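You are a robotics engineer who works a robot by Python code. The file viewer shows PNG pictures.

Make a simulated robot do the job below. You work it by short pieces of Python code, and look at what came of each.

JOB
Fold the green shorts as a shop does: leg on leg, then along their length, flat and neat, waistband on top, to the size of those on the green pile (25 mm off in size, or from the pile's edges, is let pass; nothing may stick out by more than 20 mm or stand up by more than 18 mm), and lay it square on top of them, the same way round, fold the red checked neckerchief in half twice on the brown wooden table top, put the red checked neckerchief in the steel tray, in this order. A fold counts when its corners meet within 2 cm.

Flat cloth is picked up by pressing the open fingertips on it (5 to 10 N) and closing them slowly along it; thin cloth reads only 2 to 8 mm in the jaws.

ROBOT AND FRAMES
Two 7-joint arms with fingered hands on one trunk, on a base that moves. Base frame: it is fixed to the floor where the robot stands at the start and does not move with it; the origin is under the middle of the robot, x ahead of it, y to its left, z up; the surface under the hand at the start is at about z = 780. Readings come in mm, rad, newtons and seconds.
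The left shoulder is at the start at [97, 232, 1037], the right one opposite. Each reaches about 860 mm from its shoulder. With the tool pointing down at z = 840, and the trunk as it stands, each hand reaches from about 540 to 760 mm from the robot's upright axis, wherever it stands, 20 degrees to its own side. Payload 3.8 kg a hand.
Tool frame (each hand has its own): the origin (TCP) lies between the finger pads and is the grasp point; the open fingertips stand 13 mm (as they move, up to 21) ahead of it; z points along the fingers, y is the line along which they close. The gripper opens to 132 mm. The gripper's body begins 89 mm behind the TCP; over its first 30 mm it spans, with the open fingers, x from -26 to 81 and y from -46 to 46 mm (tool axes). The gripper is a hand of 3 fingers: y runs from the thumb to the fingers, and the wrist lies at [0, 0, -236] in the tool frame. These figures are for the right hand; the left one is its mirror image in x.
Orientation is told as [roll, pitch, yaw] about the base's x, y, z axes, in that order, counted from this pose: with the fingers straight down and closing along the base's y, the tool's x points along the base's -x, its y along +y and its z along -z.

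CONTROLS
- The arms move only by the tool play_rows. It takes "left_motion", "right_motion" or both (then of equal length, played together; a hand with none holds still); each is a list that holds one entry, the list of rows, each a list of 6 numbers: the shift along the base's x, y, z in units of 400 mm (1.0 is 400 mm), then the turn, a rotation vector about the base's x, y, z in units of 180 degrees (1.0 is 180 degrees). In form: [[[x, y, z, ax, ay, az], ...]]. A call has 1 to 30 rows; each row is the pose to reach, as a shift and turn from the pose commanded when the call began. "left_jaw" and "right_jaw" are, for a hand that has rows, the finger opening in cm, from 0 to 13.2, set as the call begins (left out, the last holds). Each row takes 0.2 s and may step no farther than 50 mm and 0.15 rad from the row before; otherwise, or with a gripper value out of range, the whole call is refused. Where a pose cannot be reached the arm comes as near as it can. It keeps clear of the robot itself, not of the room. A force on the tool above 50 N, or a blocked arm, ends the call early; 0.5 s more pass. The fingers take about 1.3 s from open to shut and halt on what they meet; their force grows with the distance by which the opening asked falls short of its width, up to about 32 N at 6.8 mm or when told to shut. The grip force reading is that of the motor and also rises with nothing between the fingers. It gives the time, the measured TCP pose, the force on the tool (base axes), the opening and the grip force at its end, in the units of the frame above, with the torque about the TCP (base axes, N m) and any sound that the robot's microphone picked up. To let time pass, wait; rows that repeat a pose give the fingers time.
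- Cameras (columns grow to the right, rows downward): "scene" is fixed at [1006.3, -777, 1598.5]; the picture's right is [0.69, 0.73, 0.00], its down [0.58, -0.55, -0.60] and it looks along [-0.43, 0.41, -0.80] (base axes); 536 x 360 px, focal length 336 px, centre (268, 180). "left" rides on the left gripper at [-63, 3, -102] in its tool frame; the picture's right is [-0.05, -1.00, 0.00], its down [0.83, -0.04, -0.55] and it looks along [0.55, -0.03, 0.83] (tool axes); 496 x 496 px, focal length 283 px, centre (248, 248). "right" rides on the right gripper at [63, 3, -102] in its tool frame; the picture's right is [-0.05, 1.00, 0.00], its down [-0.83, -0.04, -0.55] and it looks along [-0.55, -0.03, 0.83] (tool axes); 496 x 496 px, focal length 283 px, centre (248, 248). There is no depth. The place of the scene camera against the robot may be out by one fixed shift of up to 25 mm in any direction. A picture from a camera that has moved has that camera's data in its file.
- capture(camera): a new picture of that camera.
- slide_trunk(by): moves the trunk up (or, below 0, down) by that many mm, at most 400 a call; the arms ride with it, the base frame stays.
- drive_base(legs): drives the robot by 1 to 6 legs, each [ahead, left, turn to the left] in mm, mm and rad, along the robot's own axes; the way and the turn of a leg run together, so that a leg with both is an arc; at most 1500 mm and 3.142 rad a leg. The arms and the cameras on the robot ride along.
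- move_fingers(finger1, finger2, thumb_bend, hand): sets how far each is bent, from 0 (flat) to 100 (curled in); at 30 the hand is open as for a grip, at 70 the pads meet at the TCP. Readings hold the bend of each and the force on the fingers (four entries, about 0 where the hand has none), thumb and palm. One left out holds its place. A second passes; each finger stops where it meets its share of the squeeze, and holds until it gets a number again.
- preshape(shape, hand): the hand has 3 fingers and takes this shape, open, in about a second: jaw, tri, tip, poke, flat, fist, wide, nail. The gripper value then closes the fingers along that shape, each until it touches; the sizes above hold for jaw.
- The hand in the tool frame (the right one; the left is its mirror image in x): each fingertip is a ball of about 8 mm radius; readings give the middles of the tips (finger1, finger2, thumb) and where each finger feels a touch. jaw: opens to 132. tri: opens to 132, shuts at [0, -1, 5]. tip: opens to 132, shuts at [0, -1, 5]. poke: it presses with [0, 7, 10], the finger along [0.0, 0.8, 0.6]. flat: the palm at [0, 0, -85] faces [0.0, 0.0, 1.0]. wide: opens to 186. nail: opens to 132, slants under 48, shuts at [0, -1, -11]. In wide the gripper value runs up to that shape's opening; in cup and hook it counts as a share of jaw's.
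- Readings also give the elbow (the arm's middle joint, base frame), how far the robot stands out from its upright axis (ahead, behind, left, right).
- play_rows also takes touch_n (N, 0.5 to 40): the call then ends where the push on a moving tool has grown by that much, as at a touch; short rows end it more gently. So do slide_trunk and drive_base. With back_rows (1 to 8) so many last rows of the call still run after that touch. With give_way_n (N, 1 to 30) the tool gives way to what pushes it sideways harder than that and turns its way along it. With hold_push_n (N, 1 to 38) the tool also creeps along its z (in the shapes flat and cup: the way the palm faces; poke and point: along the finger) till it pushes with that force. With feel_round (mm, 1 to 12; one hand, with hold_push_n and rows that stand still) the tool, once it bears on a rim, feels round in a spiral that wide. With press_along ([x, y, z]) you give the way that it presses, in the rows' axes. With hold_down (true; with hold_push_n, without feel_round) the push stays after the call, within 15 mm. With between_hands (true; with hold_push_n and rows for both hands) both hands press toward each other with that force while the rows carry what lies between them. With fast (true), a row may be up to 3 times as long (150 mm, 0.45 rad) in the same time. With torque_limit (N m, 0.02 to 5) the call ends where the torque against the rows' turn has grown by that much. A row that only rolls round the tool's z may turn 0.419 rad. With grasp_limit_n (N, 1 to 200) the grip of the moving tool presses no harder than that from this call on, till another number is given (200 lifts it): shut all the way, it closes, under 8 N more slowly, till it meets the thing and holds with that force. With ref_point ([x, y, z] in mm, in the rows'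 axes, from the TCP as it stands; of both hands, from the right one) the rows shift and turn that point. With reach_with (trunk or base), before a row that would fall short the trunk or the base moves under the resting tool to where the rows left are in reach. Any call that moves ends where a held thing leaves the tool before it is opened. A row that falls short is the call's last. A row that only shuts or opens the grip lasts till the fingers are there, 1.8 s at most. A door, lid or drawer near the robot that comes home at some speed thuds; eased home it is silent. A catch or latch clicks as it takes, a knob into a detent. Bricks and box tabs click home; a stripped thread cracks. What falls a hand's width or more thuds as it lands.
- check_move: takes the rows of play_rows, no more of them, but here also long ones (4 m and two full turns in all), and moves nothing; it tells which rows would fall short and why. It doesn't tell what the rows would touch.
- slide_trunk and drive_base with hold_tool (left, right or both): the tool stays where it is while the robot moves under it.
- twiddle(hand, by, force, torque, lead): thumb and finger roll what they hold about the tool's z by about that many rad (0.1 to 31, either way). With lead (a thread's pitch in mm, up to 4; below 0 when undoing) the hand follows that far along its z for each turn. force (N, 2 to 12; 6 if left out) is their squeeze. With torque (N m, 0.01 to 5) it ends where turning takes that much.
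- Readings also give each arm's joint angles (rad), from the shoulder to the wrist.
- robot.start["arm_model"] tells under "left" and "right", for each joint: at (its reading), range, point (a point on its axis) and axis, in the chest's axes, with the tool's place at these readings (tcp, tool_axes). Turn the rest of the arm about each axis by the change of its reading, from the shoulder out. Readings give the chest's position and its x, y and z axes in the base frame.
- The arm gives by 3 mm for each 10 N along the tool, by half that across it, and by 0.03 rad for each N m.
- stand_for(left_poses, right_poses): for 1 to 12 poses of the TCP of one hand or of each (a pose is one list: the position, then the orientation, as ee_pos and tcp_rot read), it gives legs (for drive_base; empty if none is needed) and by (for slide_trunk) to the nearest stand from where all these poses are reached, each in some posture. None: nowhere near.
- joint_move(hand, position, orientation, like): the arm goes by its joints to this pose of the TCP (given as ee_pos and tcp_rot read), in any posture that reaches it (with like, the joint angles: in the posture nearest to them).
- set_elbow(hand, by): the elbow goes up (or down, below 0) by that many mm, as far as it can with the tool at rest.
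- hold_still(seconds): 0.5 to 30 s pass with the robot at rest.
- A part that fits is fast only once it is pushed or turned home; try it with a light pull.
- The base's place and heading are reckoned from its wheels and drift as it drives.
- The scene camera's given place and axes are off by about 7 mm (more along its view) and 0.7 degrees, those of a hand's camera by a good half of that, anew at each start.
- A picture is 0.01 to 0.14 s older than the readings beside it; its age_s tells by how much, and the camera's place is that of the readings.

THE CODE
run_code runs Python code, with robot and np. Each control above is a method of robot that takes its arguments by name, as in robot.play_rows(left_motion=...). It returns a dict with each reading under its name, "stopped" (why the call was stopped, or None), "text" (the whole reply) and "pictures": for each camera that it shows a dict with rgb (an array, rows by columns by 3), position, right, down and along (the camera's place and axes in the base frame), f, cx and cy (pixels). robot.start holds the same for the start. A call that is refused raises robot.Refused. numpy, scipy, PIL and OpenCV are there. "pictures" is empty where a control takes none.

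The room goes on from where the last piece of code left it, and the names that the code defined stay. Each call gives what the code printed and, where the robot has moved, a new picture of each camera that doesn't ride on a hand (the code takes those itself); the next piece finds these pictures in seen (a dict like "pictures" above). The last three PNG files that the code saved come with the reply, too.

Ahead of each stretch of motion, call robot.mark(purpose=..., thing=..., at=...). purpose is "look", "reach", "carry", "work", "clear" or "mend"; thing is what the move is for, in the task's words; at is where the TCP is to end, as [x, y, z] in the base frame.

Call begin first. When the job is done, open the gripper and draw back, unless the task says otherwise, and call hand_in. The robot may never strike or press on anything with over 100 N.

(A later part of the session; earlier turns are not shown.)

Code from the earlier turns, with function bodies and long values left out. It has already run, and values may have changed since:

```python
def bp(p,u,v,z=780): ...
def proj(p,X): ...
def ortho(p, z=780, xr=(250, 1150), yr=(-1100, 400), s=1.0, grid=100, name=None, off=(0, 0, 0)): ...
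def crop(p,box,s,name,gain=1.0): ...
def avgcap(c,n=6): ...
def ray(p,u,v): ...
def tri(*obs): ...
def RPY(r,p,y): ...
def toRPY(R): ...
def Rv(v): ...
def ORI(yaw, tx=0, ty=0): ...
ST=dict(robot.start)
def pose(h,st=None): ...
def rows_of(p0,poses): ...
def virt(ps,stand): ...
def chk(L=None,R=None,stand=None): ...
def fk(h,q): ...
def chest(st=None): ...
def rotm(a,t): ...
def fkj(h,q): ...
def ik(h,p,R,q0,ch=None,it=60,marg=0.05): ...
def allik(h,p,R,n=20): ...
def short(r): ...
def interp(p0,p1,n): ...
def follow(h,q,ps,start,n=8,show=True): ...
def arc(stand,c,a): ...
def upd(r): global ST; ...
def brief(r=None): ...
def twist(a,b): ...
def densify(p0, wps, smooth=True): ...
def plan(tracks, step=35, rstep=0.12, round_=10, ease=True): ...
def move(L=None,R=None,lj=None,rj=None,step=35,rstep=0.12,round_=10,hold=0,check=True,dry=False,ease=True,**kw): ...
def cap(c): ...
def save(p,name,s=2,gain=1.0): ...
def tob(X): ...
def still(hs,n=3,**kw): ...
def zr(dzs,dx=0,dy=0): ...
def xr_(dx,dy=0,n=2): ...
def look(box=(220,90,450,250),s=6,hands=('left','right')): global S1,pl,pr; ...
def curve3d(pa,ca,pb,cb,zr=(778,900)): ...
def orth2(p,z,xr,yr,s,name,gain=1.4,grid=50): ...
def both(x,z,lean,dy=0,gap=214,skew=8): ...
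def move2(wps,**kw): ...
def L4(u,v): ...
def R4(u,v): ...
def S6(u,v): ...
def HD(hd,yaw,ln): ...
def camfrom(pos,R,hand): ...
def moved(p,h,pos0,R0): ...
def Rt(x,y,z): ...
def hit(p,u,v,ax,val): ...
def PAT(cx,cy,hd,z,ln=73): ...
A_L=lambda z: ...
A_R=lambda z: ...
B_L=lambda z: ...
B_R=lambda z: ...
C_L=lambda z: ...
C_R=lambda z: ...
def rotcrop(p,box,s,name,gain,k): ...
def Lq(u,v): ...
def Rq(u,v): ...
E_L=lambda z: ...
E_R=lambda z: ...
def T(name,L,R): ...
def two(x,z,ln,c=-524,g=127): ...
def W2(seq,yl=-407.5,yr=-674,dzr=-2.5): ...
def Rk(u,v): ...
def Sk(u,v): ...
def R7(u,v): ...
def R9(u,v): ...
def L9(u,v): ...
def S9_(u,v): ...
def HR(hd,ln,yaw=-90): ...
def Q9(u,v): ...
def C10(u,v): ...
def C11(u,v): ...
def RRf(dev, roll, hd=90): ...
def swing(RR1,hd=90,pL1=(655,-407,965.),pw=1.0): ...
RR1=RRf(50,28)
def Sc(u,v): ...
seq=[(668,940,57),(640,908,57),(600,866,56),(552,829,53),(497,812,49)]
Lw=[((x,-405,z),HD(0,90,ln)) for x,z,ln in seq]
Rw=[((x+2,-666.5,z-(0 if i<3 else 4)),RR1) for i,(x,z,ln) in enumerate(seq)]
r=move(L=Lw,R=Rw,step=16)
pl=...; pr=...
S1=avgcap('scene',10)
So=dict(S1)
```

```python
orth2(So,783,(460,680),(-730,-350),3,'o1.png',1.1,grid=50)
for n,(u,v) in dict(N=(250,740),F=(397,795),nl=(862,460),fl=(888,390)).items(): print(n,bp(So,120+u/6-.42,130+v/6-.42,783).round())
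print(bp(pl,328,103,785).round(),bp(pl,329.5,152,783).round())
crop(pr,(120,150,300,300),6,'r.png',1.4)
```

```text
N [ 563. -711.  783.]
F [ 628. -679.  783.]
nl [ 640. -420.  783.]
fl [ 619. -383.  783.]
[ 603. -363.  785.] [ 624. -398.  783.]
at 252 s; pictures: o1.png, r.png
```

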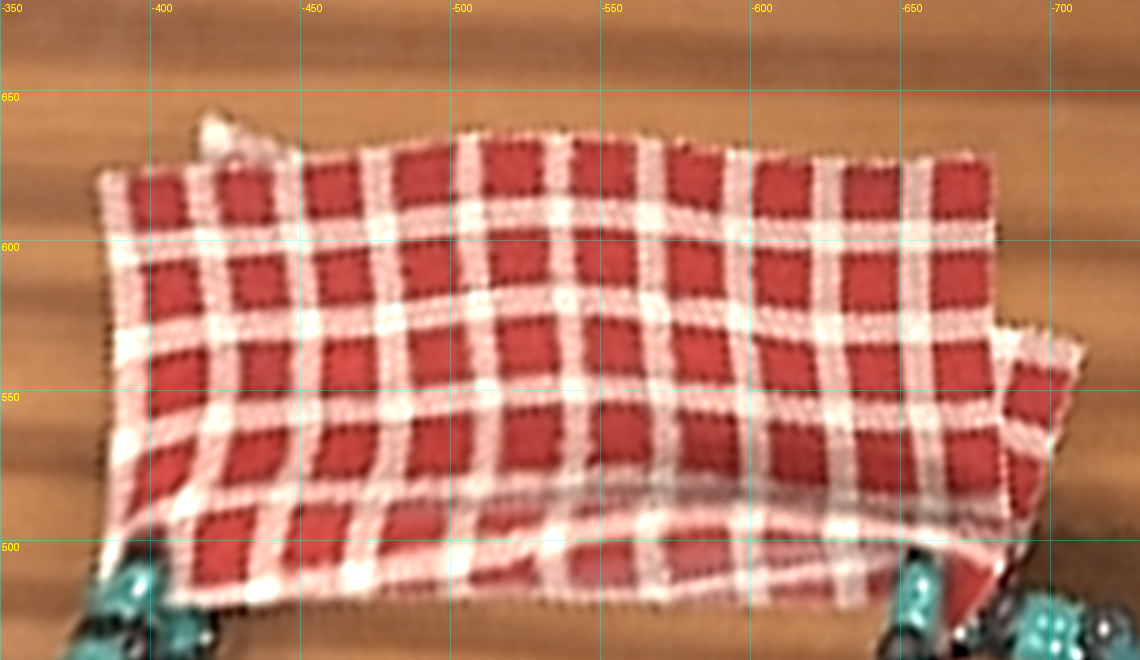

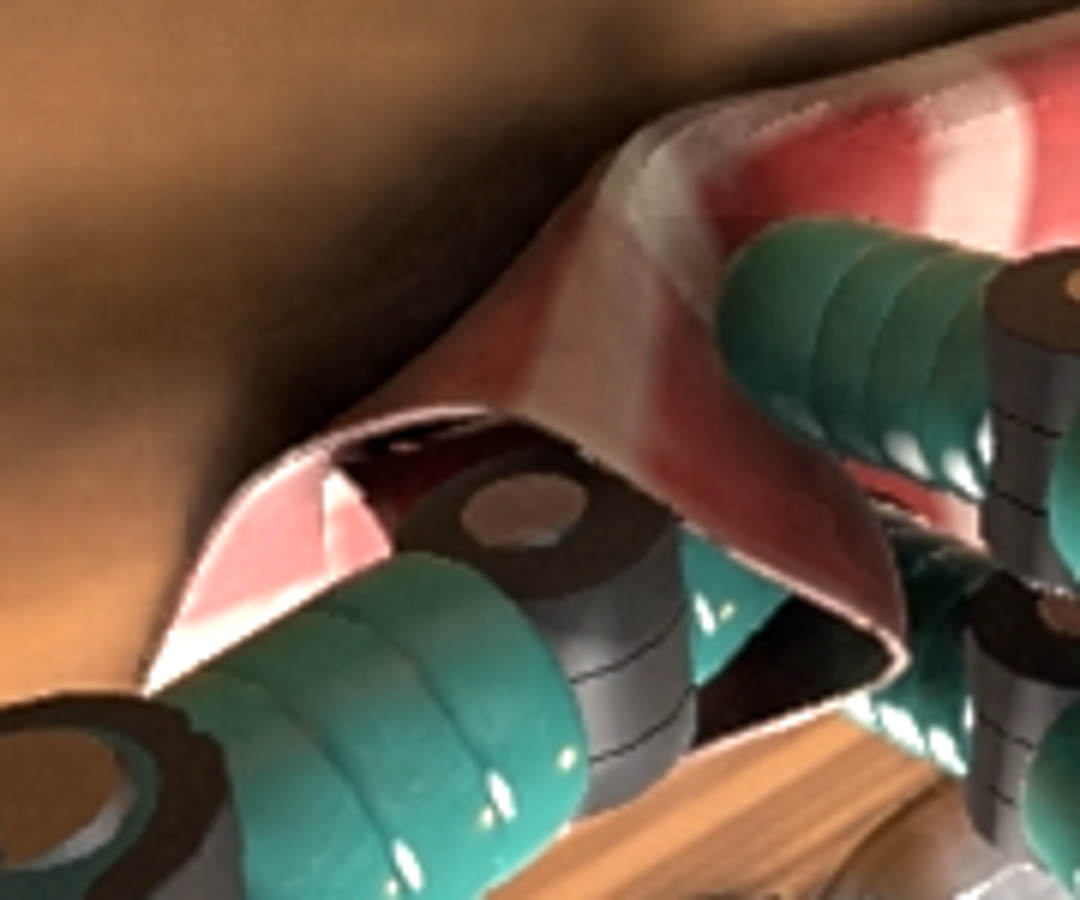

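```python
robot.mark(purpose='clear',thing='red checked neckerchief',at=[489,-706,826])
r=still(('right',),2,right_jaw=2.6)
T0=ORI(0,20,0)
r=move(R=[((492,-695,818),RR1),((490,-715,835),RR1),((545,-715,865),ORI(0,28,-10)),((600,-675,855),T0)],step=22)
pr=avgcap('right',3); S1=avgcap('scene',8); So=dict(S1); So['position']=np.array(S1['position'])+np.array([18,14,0])
save(pr,'r.png',2,1.2); orth2(So,783,(430,680),(-740,-350),3,'o1.png',1.1); orth2(pr,782,(480,680),(-760,-560),4,'o2.png',1.1,grid=20)
```

```text
stopped: None | t 253.3 []
left [497.1, -404.9, 812.5] [-49.    0.   89.6] F [2.0, 1.1, 3.6] open 0.0 gf 20.4 ff [0.1, 0.0, 0.0, 0.0, 0.0, 0.1] q [ 1.81  1.19 -1.4   2.41 -2.6   1.5   1.73]
right [500.0, -666.0, 808.1] [ 40.2 -27.8  -0.1] F [-1.0, 1.4, 0.7] open 26.8 gf 0.1 ff [0.0, 0.0, 0.1, 0.2, 0.1, 0.0] q [ 1.35  1.41 -0.88  2.11 -1.67  0.68  2.42]
base [-31.0, -559.6, 0.019] chest [17.0, -554.2, 1025.6]
stopped: None | t 255.9 []
left [497.1, -405.0, 812.5] [-49.    0.   89.6] F [2.2, 1.1, 3.1] open 0.0 gf 20.3 ff [0.0, 0.0, 0.1, 0.0, 0.0, 0.1] q [ 1.81  1.19 -1.41  2.41 -2.61  1.5   1.73]
right [599.1, -675.3, 855.0] [19.8  0.2  0.2] F [-0.5, 0.0, 0.4] open 27.1 gf 0.0 ff [0.1, 0.1, 0.0, 0.0, 0.1, 0.0] q [ 1.89  0.97 -1.03  1.26 -1.39  1.52  2.3 ]
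base [-31.0, -559.6, 0.019] chest [17.0, -554.2, 1027.2]
at 256 s; pictures: scene, r.png, o1.png, o2.png
```

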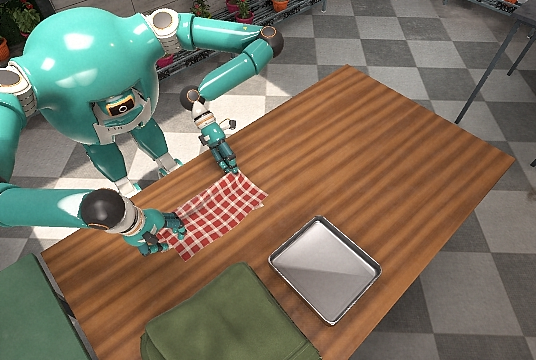

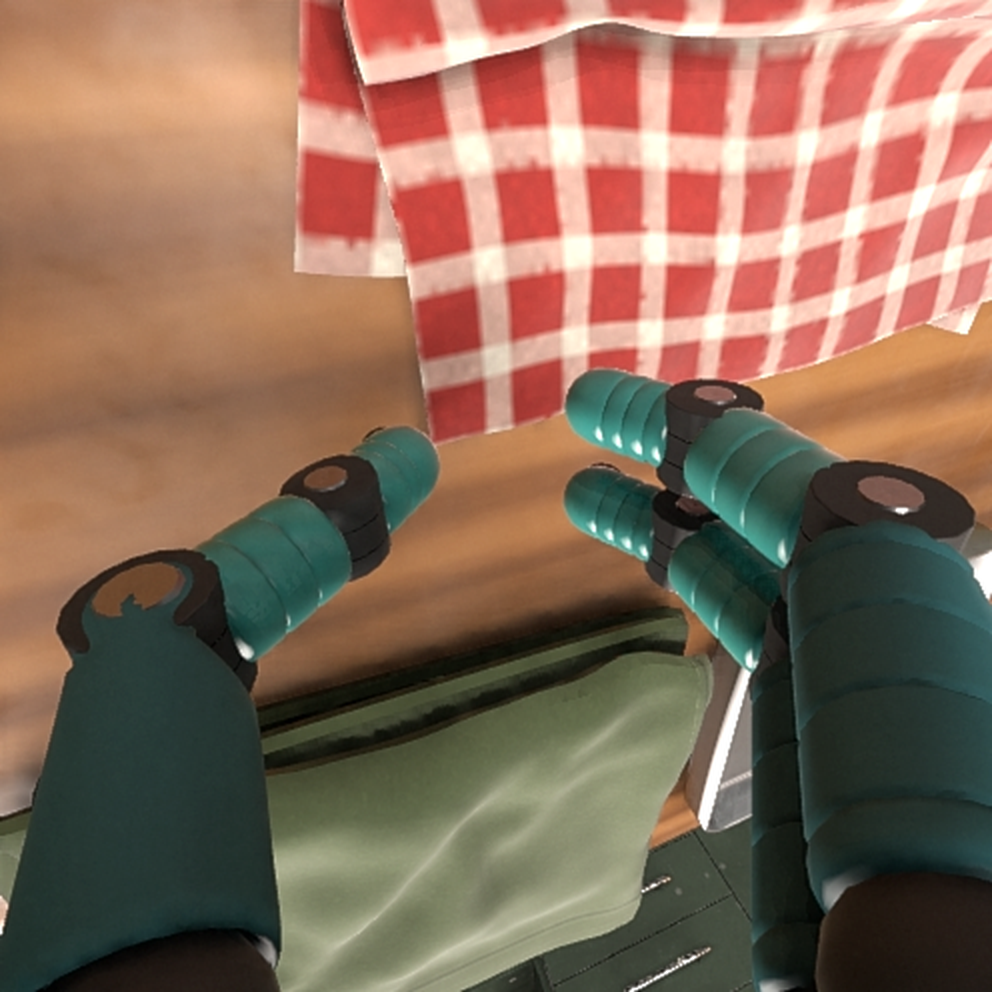

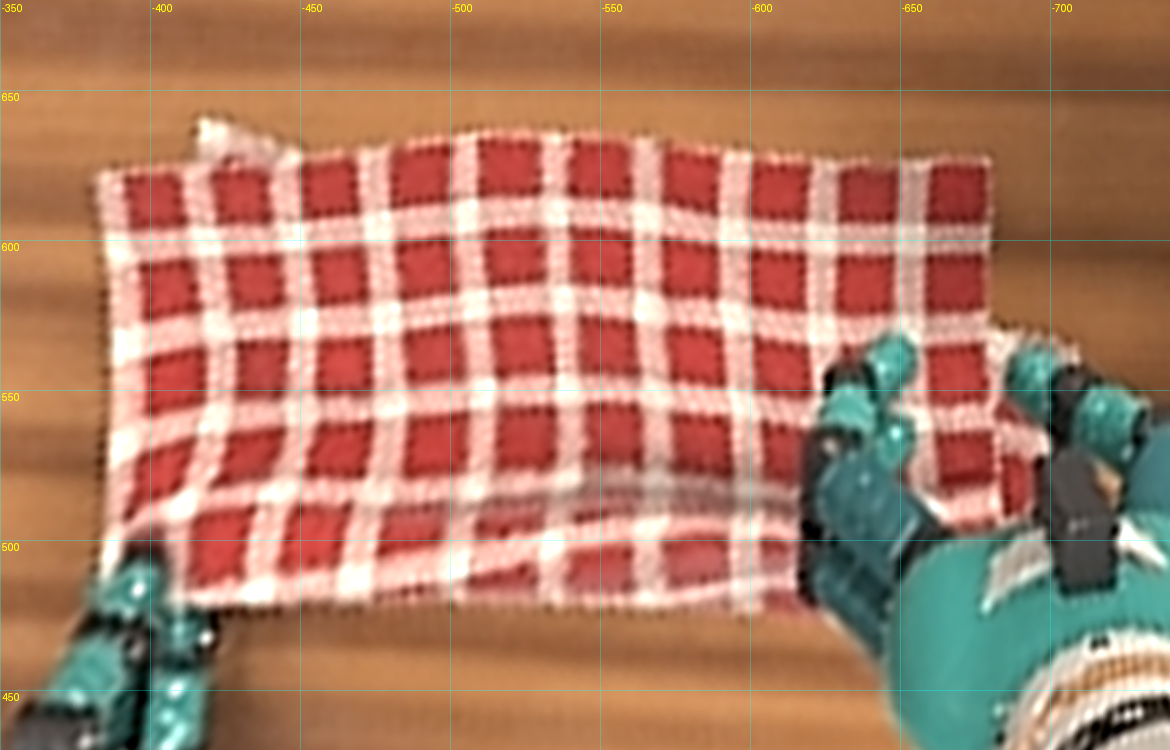

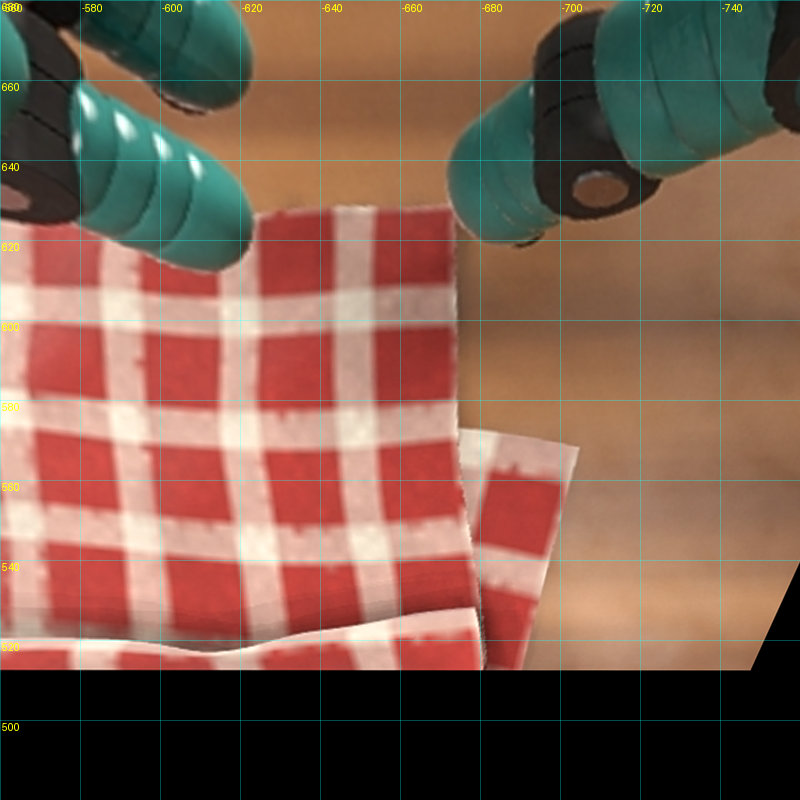

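```python
robot.mark(purpose='mend',thing='red checked neckerchief',at=[565,-672,799])
r=move(R=[((620,-645,822),T0),((621.5,-642.5,802),T0)],step=20)
r=still(('right',),3,hold_push_n=4,press_along=[0,0,-1])
pr=cap('right'); orth2(pr,782,(540,680),(-740,-600),5,'o2.png',1.1,grid=20)
```

```text
stopped: None | t 257.2 []
left [497.1, -404.9, 812.5] [-49.    0.   89.6] F [2.1, 1.2, 3.1] open 0.0 gf 20.0 ff [0.1, 0.0, 0.1, 0.1, 0.0, 0.0] q [ 1.81  1.19 -1.41  2.41 -2.61  1.5   1.73]
right [622.4, -641.9, 801.8] [20.2 -0.2  0.3] F [-0.4, 0.2, 0.5] open 27.1 gf 0.0 ff [0.0, 0.1, 0.1, 0.1, 0.0, 0.0] q [ 1.86  0.83 -1.07  1.11 -1.45  1.43  2.24]
base [-31.0, -559.6, 0.019] chest [17.0, -554.1, 1027.2]
stopped: None | t 258.1 []
left [497.1, -404.9, 812.5] [-49.    0.   89.6] F [2.1, 1.1, 3.1] open 0.0 gf 20.4 ff [0.0, 0.0, 0.0, 0.1, 0.0, 0.1] q [ 1.81  1.19 -1.41  2.41 -2.61  1.5   1.73]
right [622.4, -642.2, 797.8] [20.2 -0.2  0.2] F [-0.5, 0.0, 0.5] open 27.1 gf 0.0 ff [0.1, 0.1, 0.1, 0.1, 0.0, 0.1] q [ 1.86  0.83 -1.07  1.11 -1.45  1.42  2.24]
base [-31.0, -559.6, 0.019] chest [17.0, -554.2, 1027.2]
at 258 s; pictures: scene, o2.png
```

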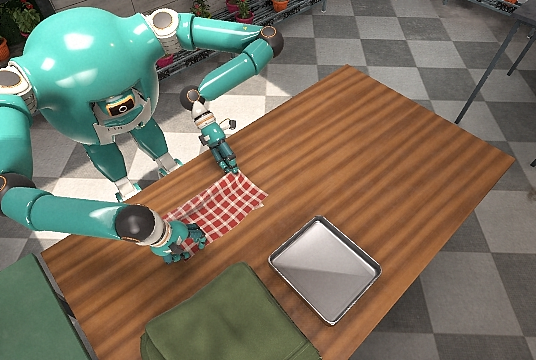

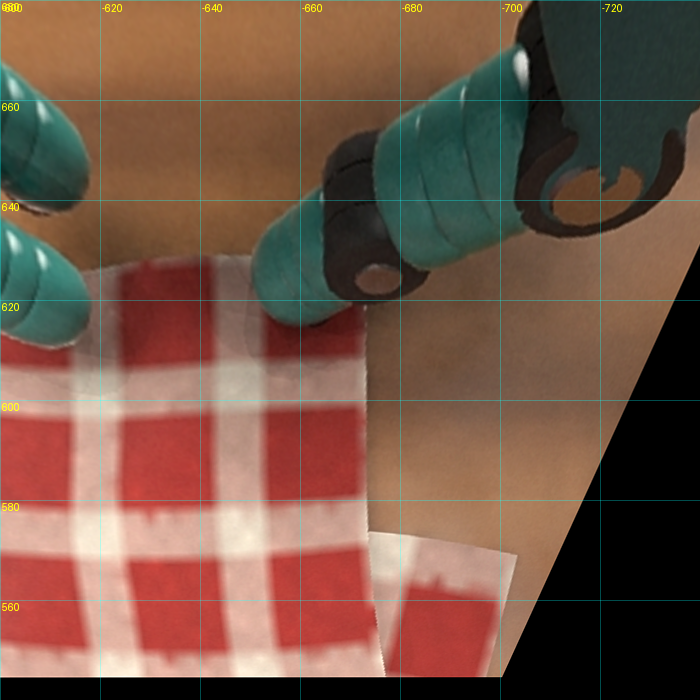

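```python
def drag(h,path,push,n0=3,step=9,**kw):
    pts=np.array([[0,0]]+list(path),float); s=np.r_[0,np.cumsum(np.linalg.norm(np.diff(pts,axis=0),axis=1))]
    n=int(np.ceil(s[-1]/step)); t=np.linspace(0,s[-1],n+1)[1:]
    rows=[[0]*6]*n0+[[np.interp(k,s,pts[:,0])/400,np.interp(k,s,pts[:,1])/400,0,0,0,0] for k in t]
    r=upd(robot.play_rows(**{h+'_motion':[rows+[rows[-1]]]},hold_push_n=push,press_along=[0,0,-1],**kw)); brief(r); return r
r=drag('right',[(-28,-16),(-57,-29)],5,n0=4)
pr=avgcap('right',2); S1=avgcap('scene',6); So=dict(S1); So['position']=np.array(S1['position'])+np.array([18,14,0])
save(pr,'r.png',2,1.2); orth2(So,783,(430,680),(-740,-350),3,'o1.png',1.1); pl=cap('left'); save(pl,'l.png',2,1.2)
```

```text
stopped: None | t 261.0 []
left [496.8, -404.7, 812.6] [-49.    0.1  89.6] F [2.0, 0.7, 3.0] open 0.0 gf 20.3 ff [0.0, 0.0, 0.0, 0.0, 0.0, 0.0] q [ 1.81  1.19 -1.41  2.41 -2.61  1.5   1.73]
right [565.4, -670.2, 797.8] [20.3 -0.5  0.3] F [0.5, 1.2, 6.1] open 26.2 gf 0.1 ff [0.1, 0.1, 0.0, 0.0, 0.0, 0.0] q [ 1.76  1.03 -1.04  1.47 -1.44  1.38  2.39]
base [-31.0, -559.6, 0.019] chest [16.7, -554.0, 1027.2]
at 261 s; pictures: scene, r.png, o1.png, l.png
```

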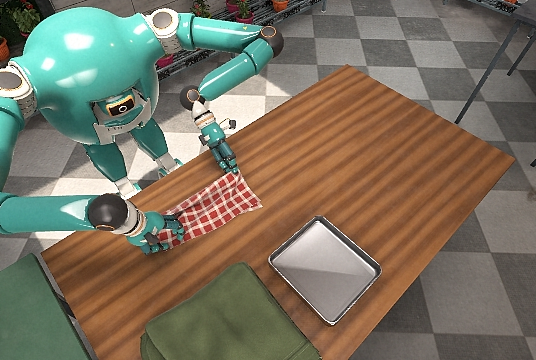

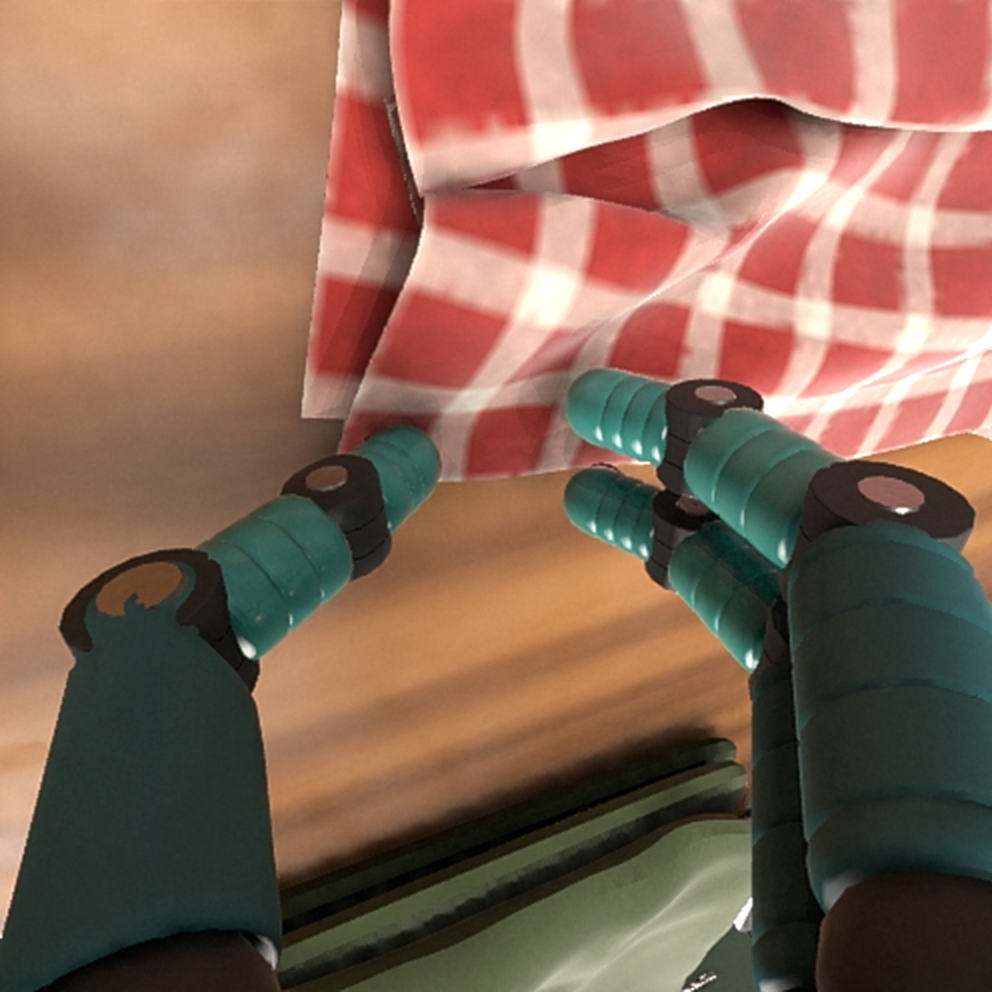

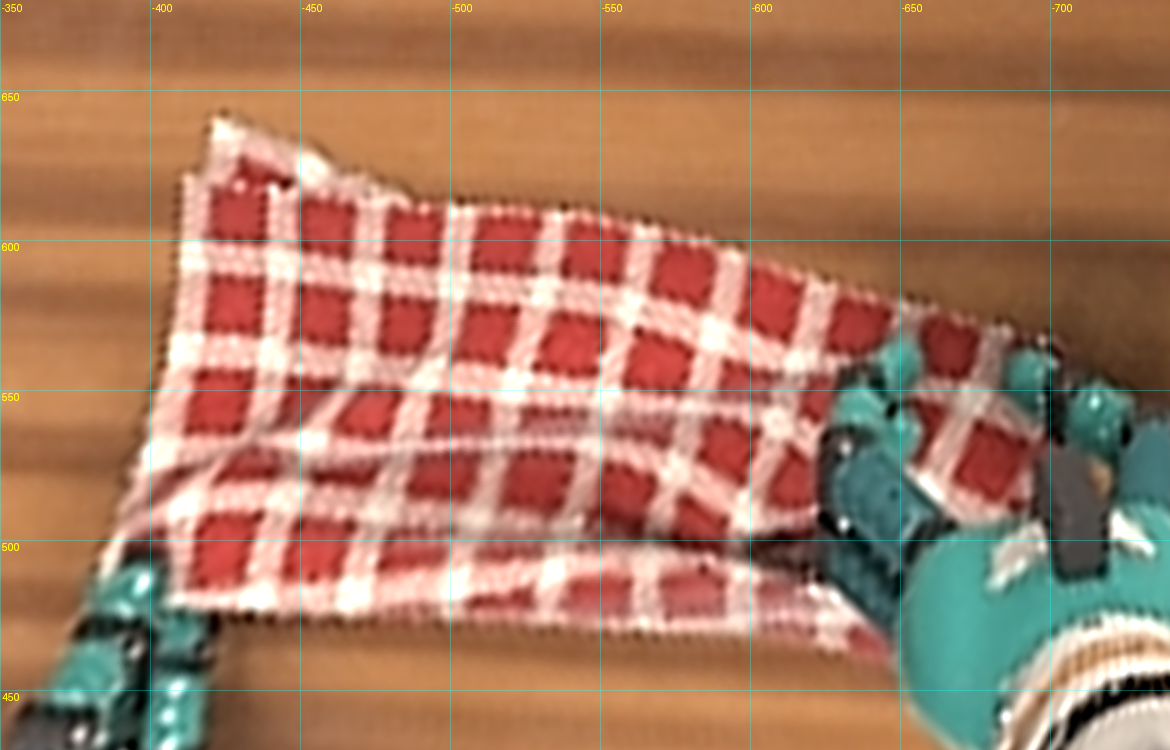

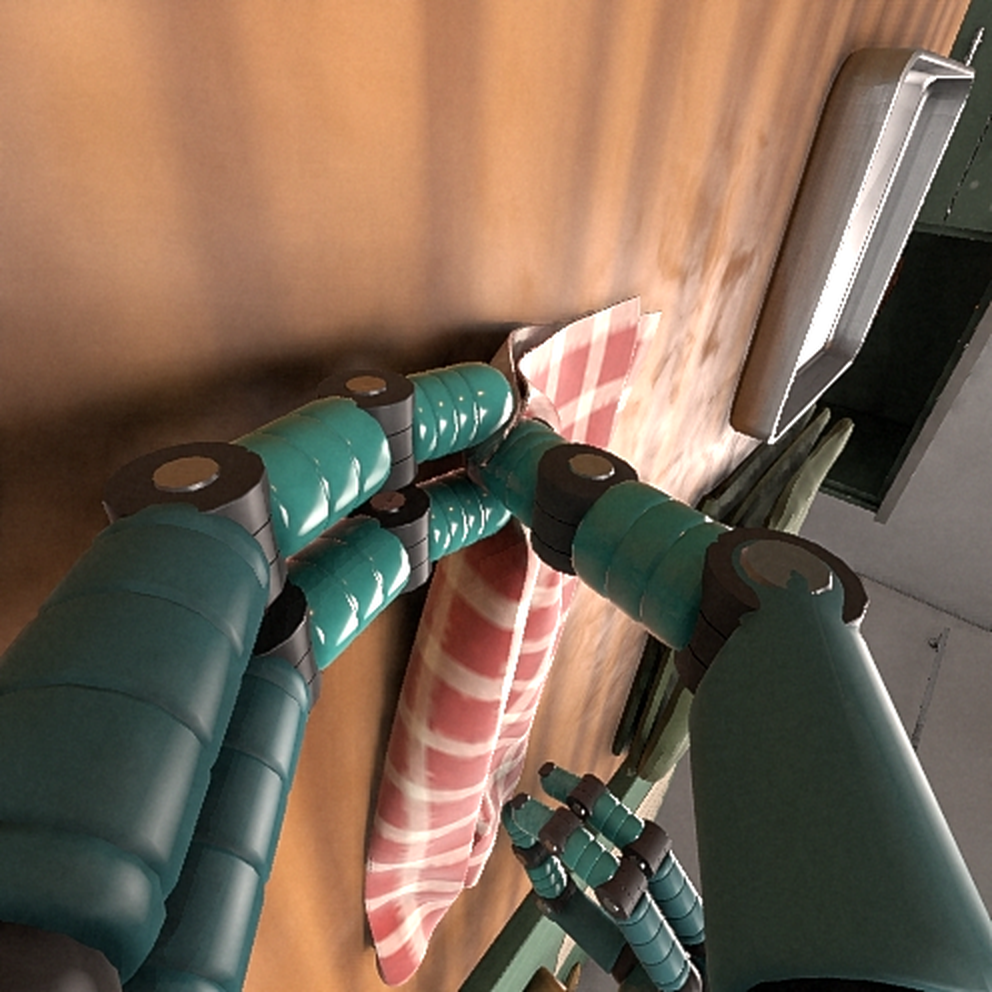

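```python
orth2(pr,782,(480,620),(-740,-600),6,'o2.png',1.1,grid=20)
print('N',bp(pr,151,208.5,781).round(),'edge',bp(pr,170,222,782).round(),bp(pr,225,241,782).round())
print('left corners',bp(pl,319,148,785).round(),bp(pl,330,155,783).round())
# loop end seen by the left camera and the right camera
print('loop tip',tri((pl,198,492),(pr,196,12)), 'far crest',tri((pl,232,445),(pr,212,96)))
for z in (795,805,815,825): print(z,bp(pl,198,492,z).round(),bp(pl,184,455,z).round(),bp(pl,232,445,z).round(),'|',bp(pr,212,96,z).round(),bp(pr,211,115,z).round())
```

```text
N [ 552. -705.  781.] edge [ 560. -699.  782.] [ 575. -676.  782.]
left corners [ 602. -391.  785.] [ 626. -401.  783.]
loop tip (array([ 479.4, -681.8,  792.5]), [12.3, 12.3]) far crest (array([ 514. , -677.4,  791.8]), [1.2, 1.2])
795 [ 466. -677.  795.] [ 460. -581.  795.] [ 512. -665.  795.] | [ 512. -678.  795.] [ 518. -679.  795.]
805 [ 460. -636.  805.] [ 454. -552.  805.] [ 500. -626.  805.] | [ 511. -681.  805.] [ 516. -682.  805.]
815 [ 455. -596.  815.] [ 449. -523.  815.] [ 489. -586.  815.] | [ 510. -683.  815.] [ 515. -684.  815.]
825 [ 449. -555.  825.] [ 444. -494.  825.] [ 477. -547.  825.] | [ 509. -686.  825.] [ 513. -686.  825.]
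at 261 s; pictures: o2.png
```

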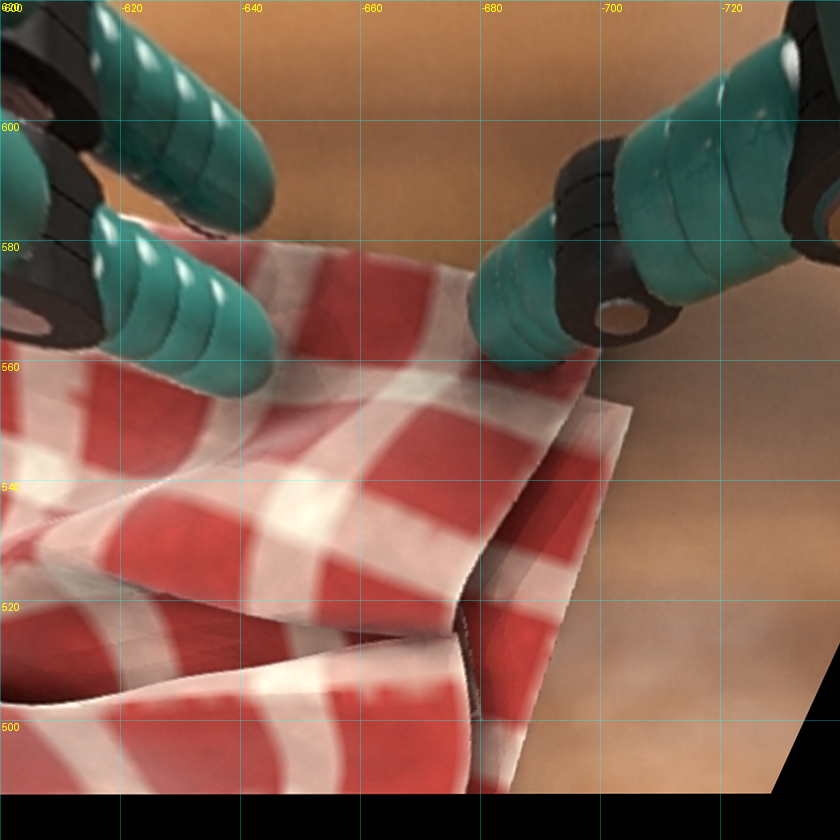

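```python
def tipoff(R,which,op):
    y=op/2+8; t={'thumb':np.array([0,-y-0.5,4.]),'fingers':np.array([0,y,5.])}[which]
    return R@t-np.array([0,0,8.])
RP=HR(80,42); offP=tipoff(RP,'thumb',27); print(offP)
pinR=np.array([538,-696.5,779.5])-offP
LD=HD(-15,90,22); offL=tipoff(LD,'fingers',0); print(offL)
hovL=np.array([486,-632,826.])-offL
Lw=[((480,-405,814),HD(0,90,43)),((462,-408,835),HD(0,90,36)),((465,-480,875),HD(-5,90,28)),(hovL+[0,0,18],LD)]
P,Rm=pose('right')
Rw=[(P+[0,0,14],T0),(P+[-8,-10,28],HR(88,28)),(pinR+[0,-6,24],RP),(pinR+[0,0,7],RP)]
move(L=Lw+[(hovL+[0,0,-44],LD),(hovL+[-75,20,-44],LD)],R=Rw+[(pinR,RP),(pinR,RP)],dry=True)
```

```text
[ -2.37423314 -13.46494525 -25.69345264]
[ -5.35551573   1.43500612 -15.63277202]
CHECK 14 rows: every row is in reach
at 261 s; pictures: scene
```

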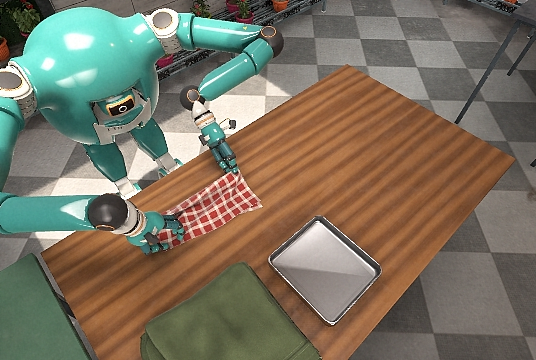

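```python
robot.mark(purpose='mend',thing='red checked neckerchief',at=(hovL+[0,0,18]).tolist())
r=still(('left',),2,left_jaw=3.0)
r=move(L=Lw,R=Rw,step=26)
pr=avgcap('right',2); pl=avgcap('left',2); S1=avgcap('scene',6); So=dict(S1); So['position']=np.array(S1['position'])+np.array([18,14,0])
save(pr,'r.png',2,1.2); orth2(So,783,(430,680),(-740,-350),3,'o1.png',1.1); save(pl,'l.png',2,1.2)
```

```text
stopped: None | t 262.2 []
left [496.9, -404.8, 812.6] [-49.    0.1  89.7] F [1.8, 1.3, 3.1] open 30.8 gf 0.0 ff [0.1, 0.0, 0.0, 0.0, 0.1, 0.0] q [ 1.81  1.19 -1.41  2.41 -2.61  1.5   1.74]
right [565.2, -670.2, 797.5] [20.3 -0.4  0.3] F [0.4, 0.8, 5.1] open 26.8 gf 0.1 ff [0.1, 0.0, 0.0, 0.1, 0.0, 0.0] q [ 1.76  1.03 -1.04  1.47 -1.44  1.38  2.39]
base [-31.0, -559.6, 0.019] chest [16.7, -554.1, 1027.2]
stopped: None | t 265.4 []
left [491.3, -633.8, 859.6] [-21.9  -0.3  75. ] F [2.4, 0.4, 3.0] open 30.8 gf 0.1 ff [0.1, 0.1, 0.0, 0.0, 0.0, 0.0] q [ 2.15  0.56 -1.27  1.7  -1.85  1.52  1.33]
right [540.0, -683.7, 809.9] [ 41.6   0.3 -10.3] F [-1.2, 0.5, 0.7] open 26.6 gf 0.0 ff [0.0, 0.1, 0.0, 0.0, 0.0, 0.0] q [ 1.46  1.25 -0.85  1.71 -1.25  1.04  2.42]
base [-31.0, -559.6, 0.019] chest [17.0, -554.2, 1026.8]
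at 265 s; pictures: scene, r.png, o1.png, l.png
```

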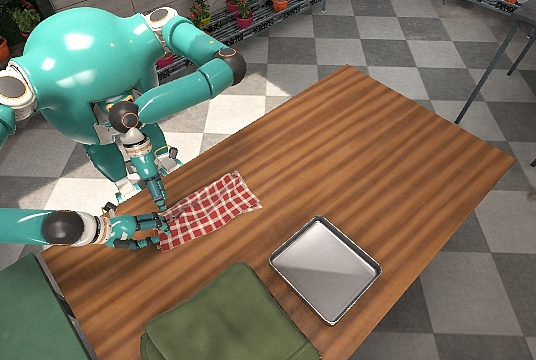

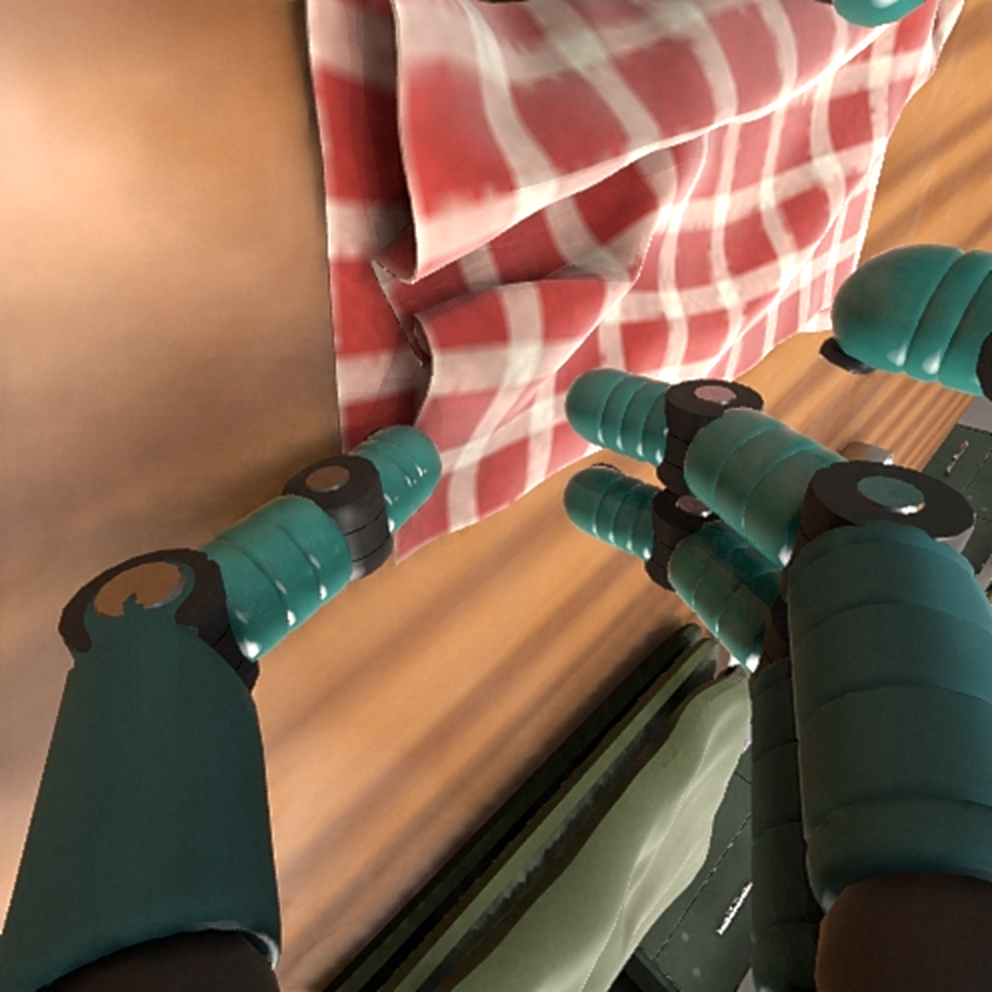

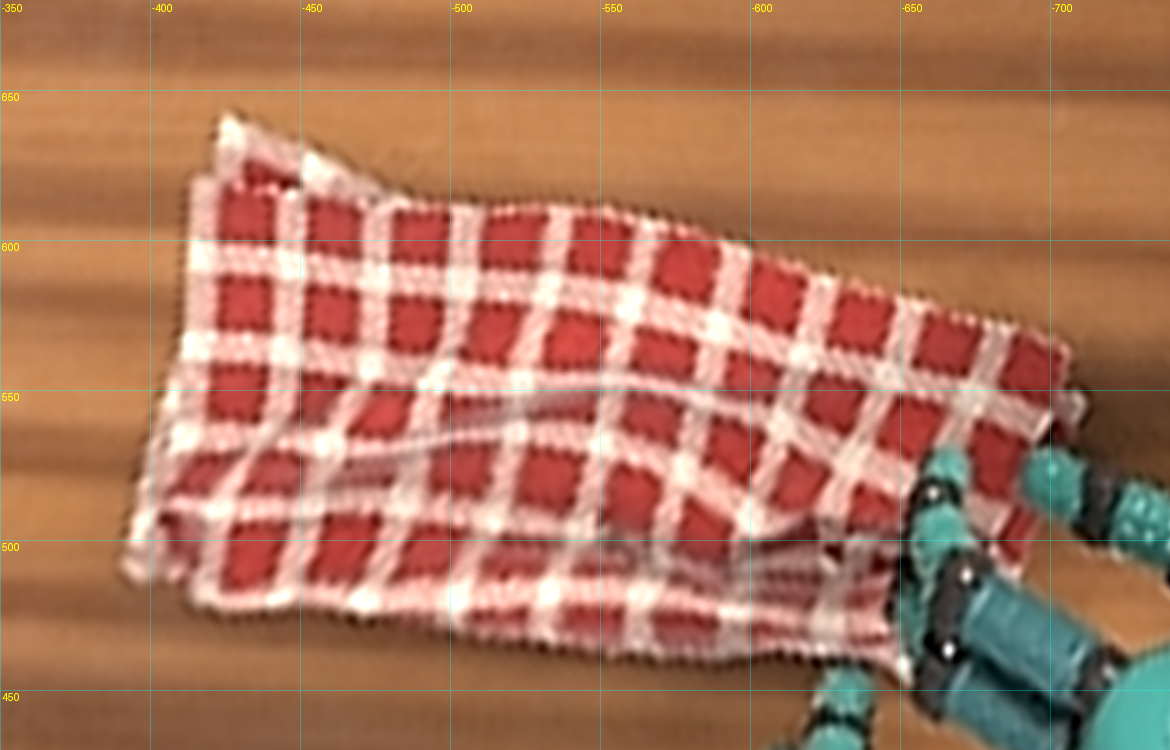

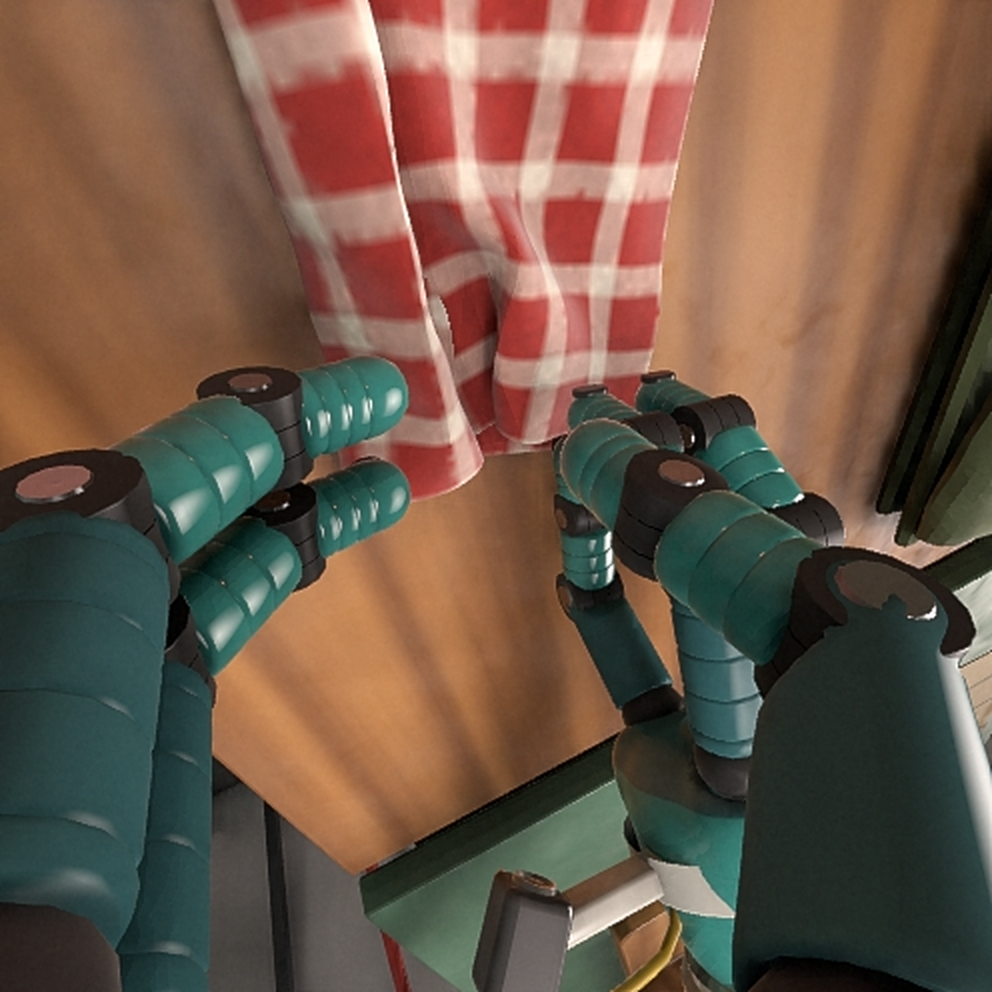

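```python
for n,(u,v) in dict(v1=(470,290),v2=(475,370),v3=(480,420),ridge=(497,380),loop=(445,380)).items(): print(n,bp(pl,u/2,v/2,786).round(),bp(pl,u/2,v/2,805).round())
print(tri((pl,241,229),(pr,208,140)),tri((pl,250,217),(pr,209,158)))
orth2(pr,781,(470,600),(-730,-600),7,'o2.png',1.1,grid=10)
P,Rm=pose('right'); print(P+Rm@np.array(ST['right_fingertips'][2]))
```

```text
v1 [ 515. -621.  786.] [ 510. -614.  805.]
v2 [ 511. -646.  786.] [ 506. -637.  805.]
v3 [ 509. -665.  786.] [ 504. -653.  805.]
ridge [ 518. -652.  786.] [ 512. -642.  805.]
loop [ 500. -646.  786.] [ 497. -636.  805.]
(array([ 504.5, -677.2,  789.6]), [0.7, 0.7]) (array([ 514.6, -675. ,  782.6]), [1.0, 1.0])
[ 537.96125466 -697.65647946  792.03438502]
at 265 s; pictures: o2.png
```

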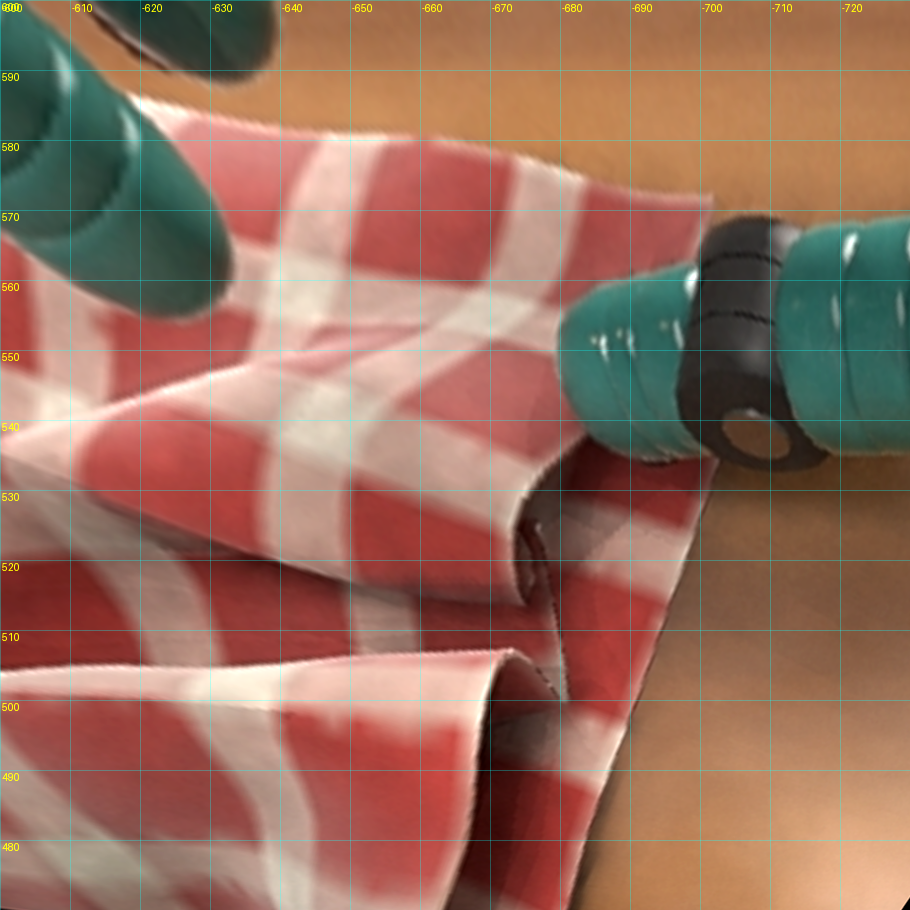

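```python
offL=tipoff(LD,'fingers',30); tl=np.array([509,-622,783.])-offL; print(tl)
P,Rm=pose('right')
robot.mark(purpose='mend',thing='red checked neckerchief',at=tl.tolist())
r=move(L=[(tl+[0,0,32],LD),(tl+[0,0,4],LD)],R=[(P+[0,0,-2],Rm),(P+[0,0,-4.5],Rm)],step=16)
if r is not None:
    r=still(('right',),4,hold_push_n=8,press_along=[0,0,-1],hold_down=True)
    pl=cap('left'); save(pl,'l.png',2,1.2); pr=cap('right'); save(pr,'r.png',2,1.2)
```

```text
[ 527.78937819 -627.03459871  804.25187092]
stopped: None | t 267.1 []
left [527.7, -626.8, 808.1] [-21.9   0.2  75. ] F [2.1, 0.4, 2.9] open 30.8 gf 0.2 ff [0.1, 0.0, 0.0, 0.0, 0.0, 0.0] q [ 2.06  0.56 -1.32  1.59 -1.93  1.42  1.24]
right [540.1, -684.0, 805.5] [ 41.6   0.3 -10.3] F [-1.2, 0.5, 0.7] open 26.6 gf 0.1 ff [0.1, 0.1, 0.0, 0.0, 0.1, 0.0] q [ 1.46  1.25 -0.85  1.7  -1.25  1.03  2.41]
base [-31.0, -559.6, 0.019] chest [17.0, -554.2, 1026.8]
stopped: None | t 268.4 []
left [527.4, -626.7, 808.1] [-22.    0.2  75. ] F [2.1, 0.3, 2.7] open 30.8 gf 0.0 ff [0.0, 0.1, 0.0, 0.1, 0.0, 0.0] q [ 2.06  0.56 -1.32  1.6  -1.93  1.42  1.24]
right [540.3, -684.1, 799.5] [ 41.6   0.2 -10.3] F [-2.2, -0.3, 6.6] open 26.4 gf 0.0 ff [0.0, 0.0, 0.0, 0.0, 0.0, 0.0] q [ 1.45  1.24 -0.85  1.7  -1.25  1.02  2.4 ]
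base [-31.0, -559.6, 0.019] chest [16.6, -554.1, 1026.9]
at 268 s; pictures: scene, l.png, r.png
```

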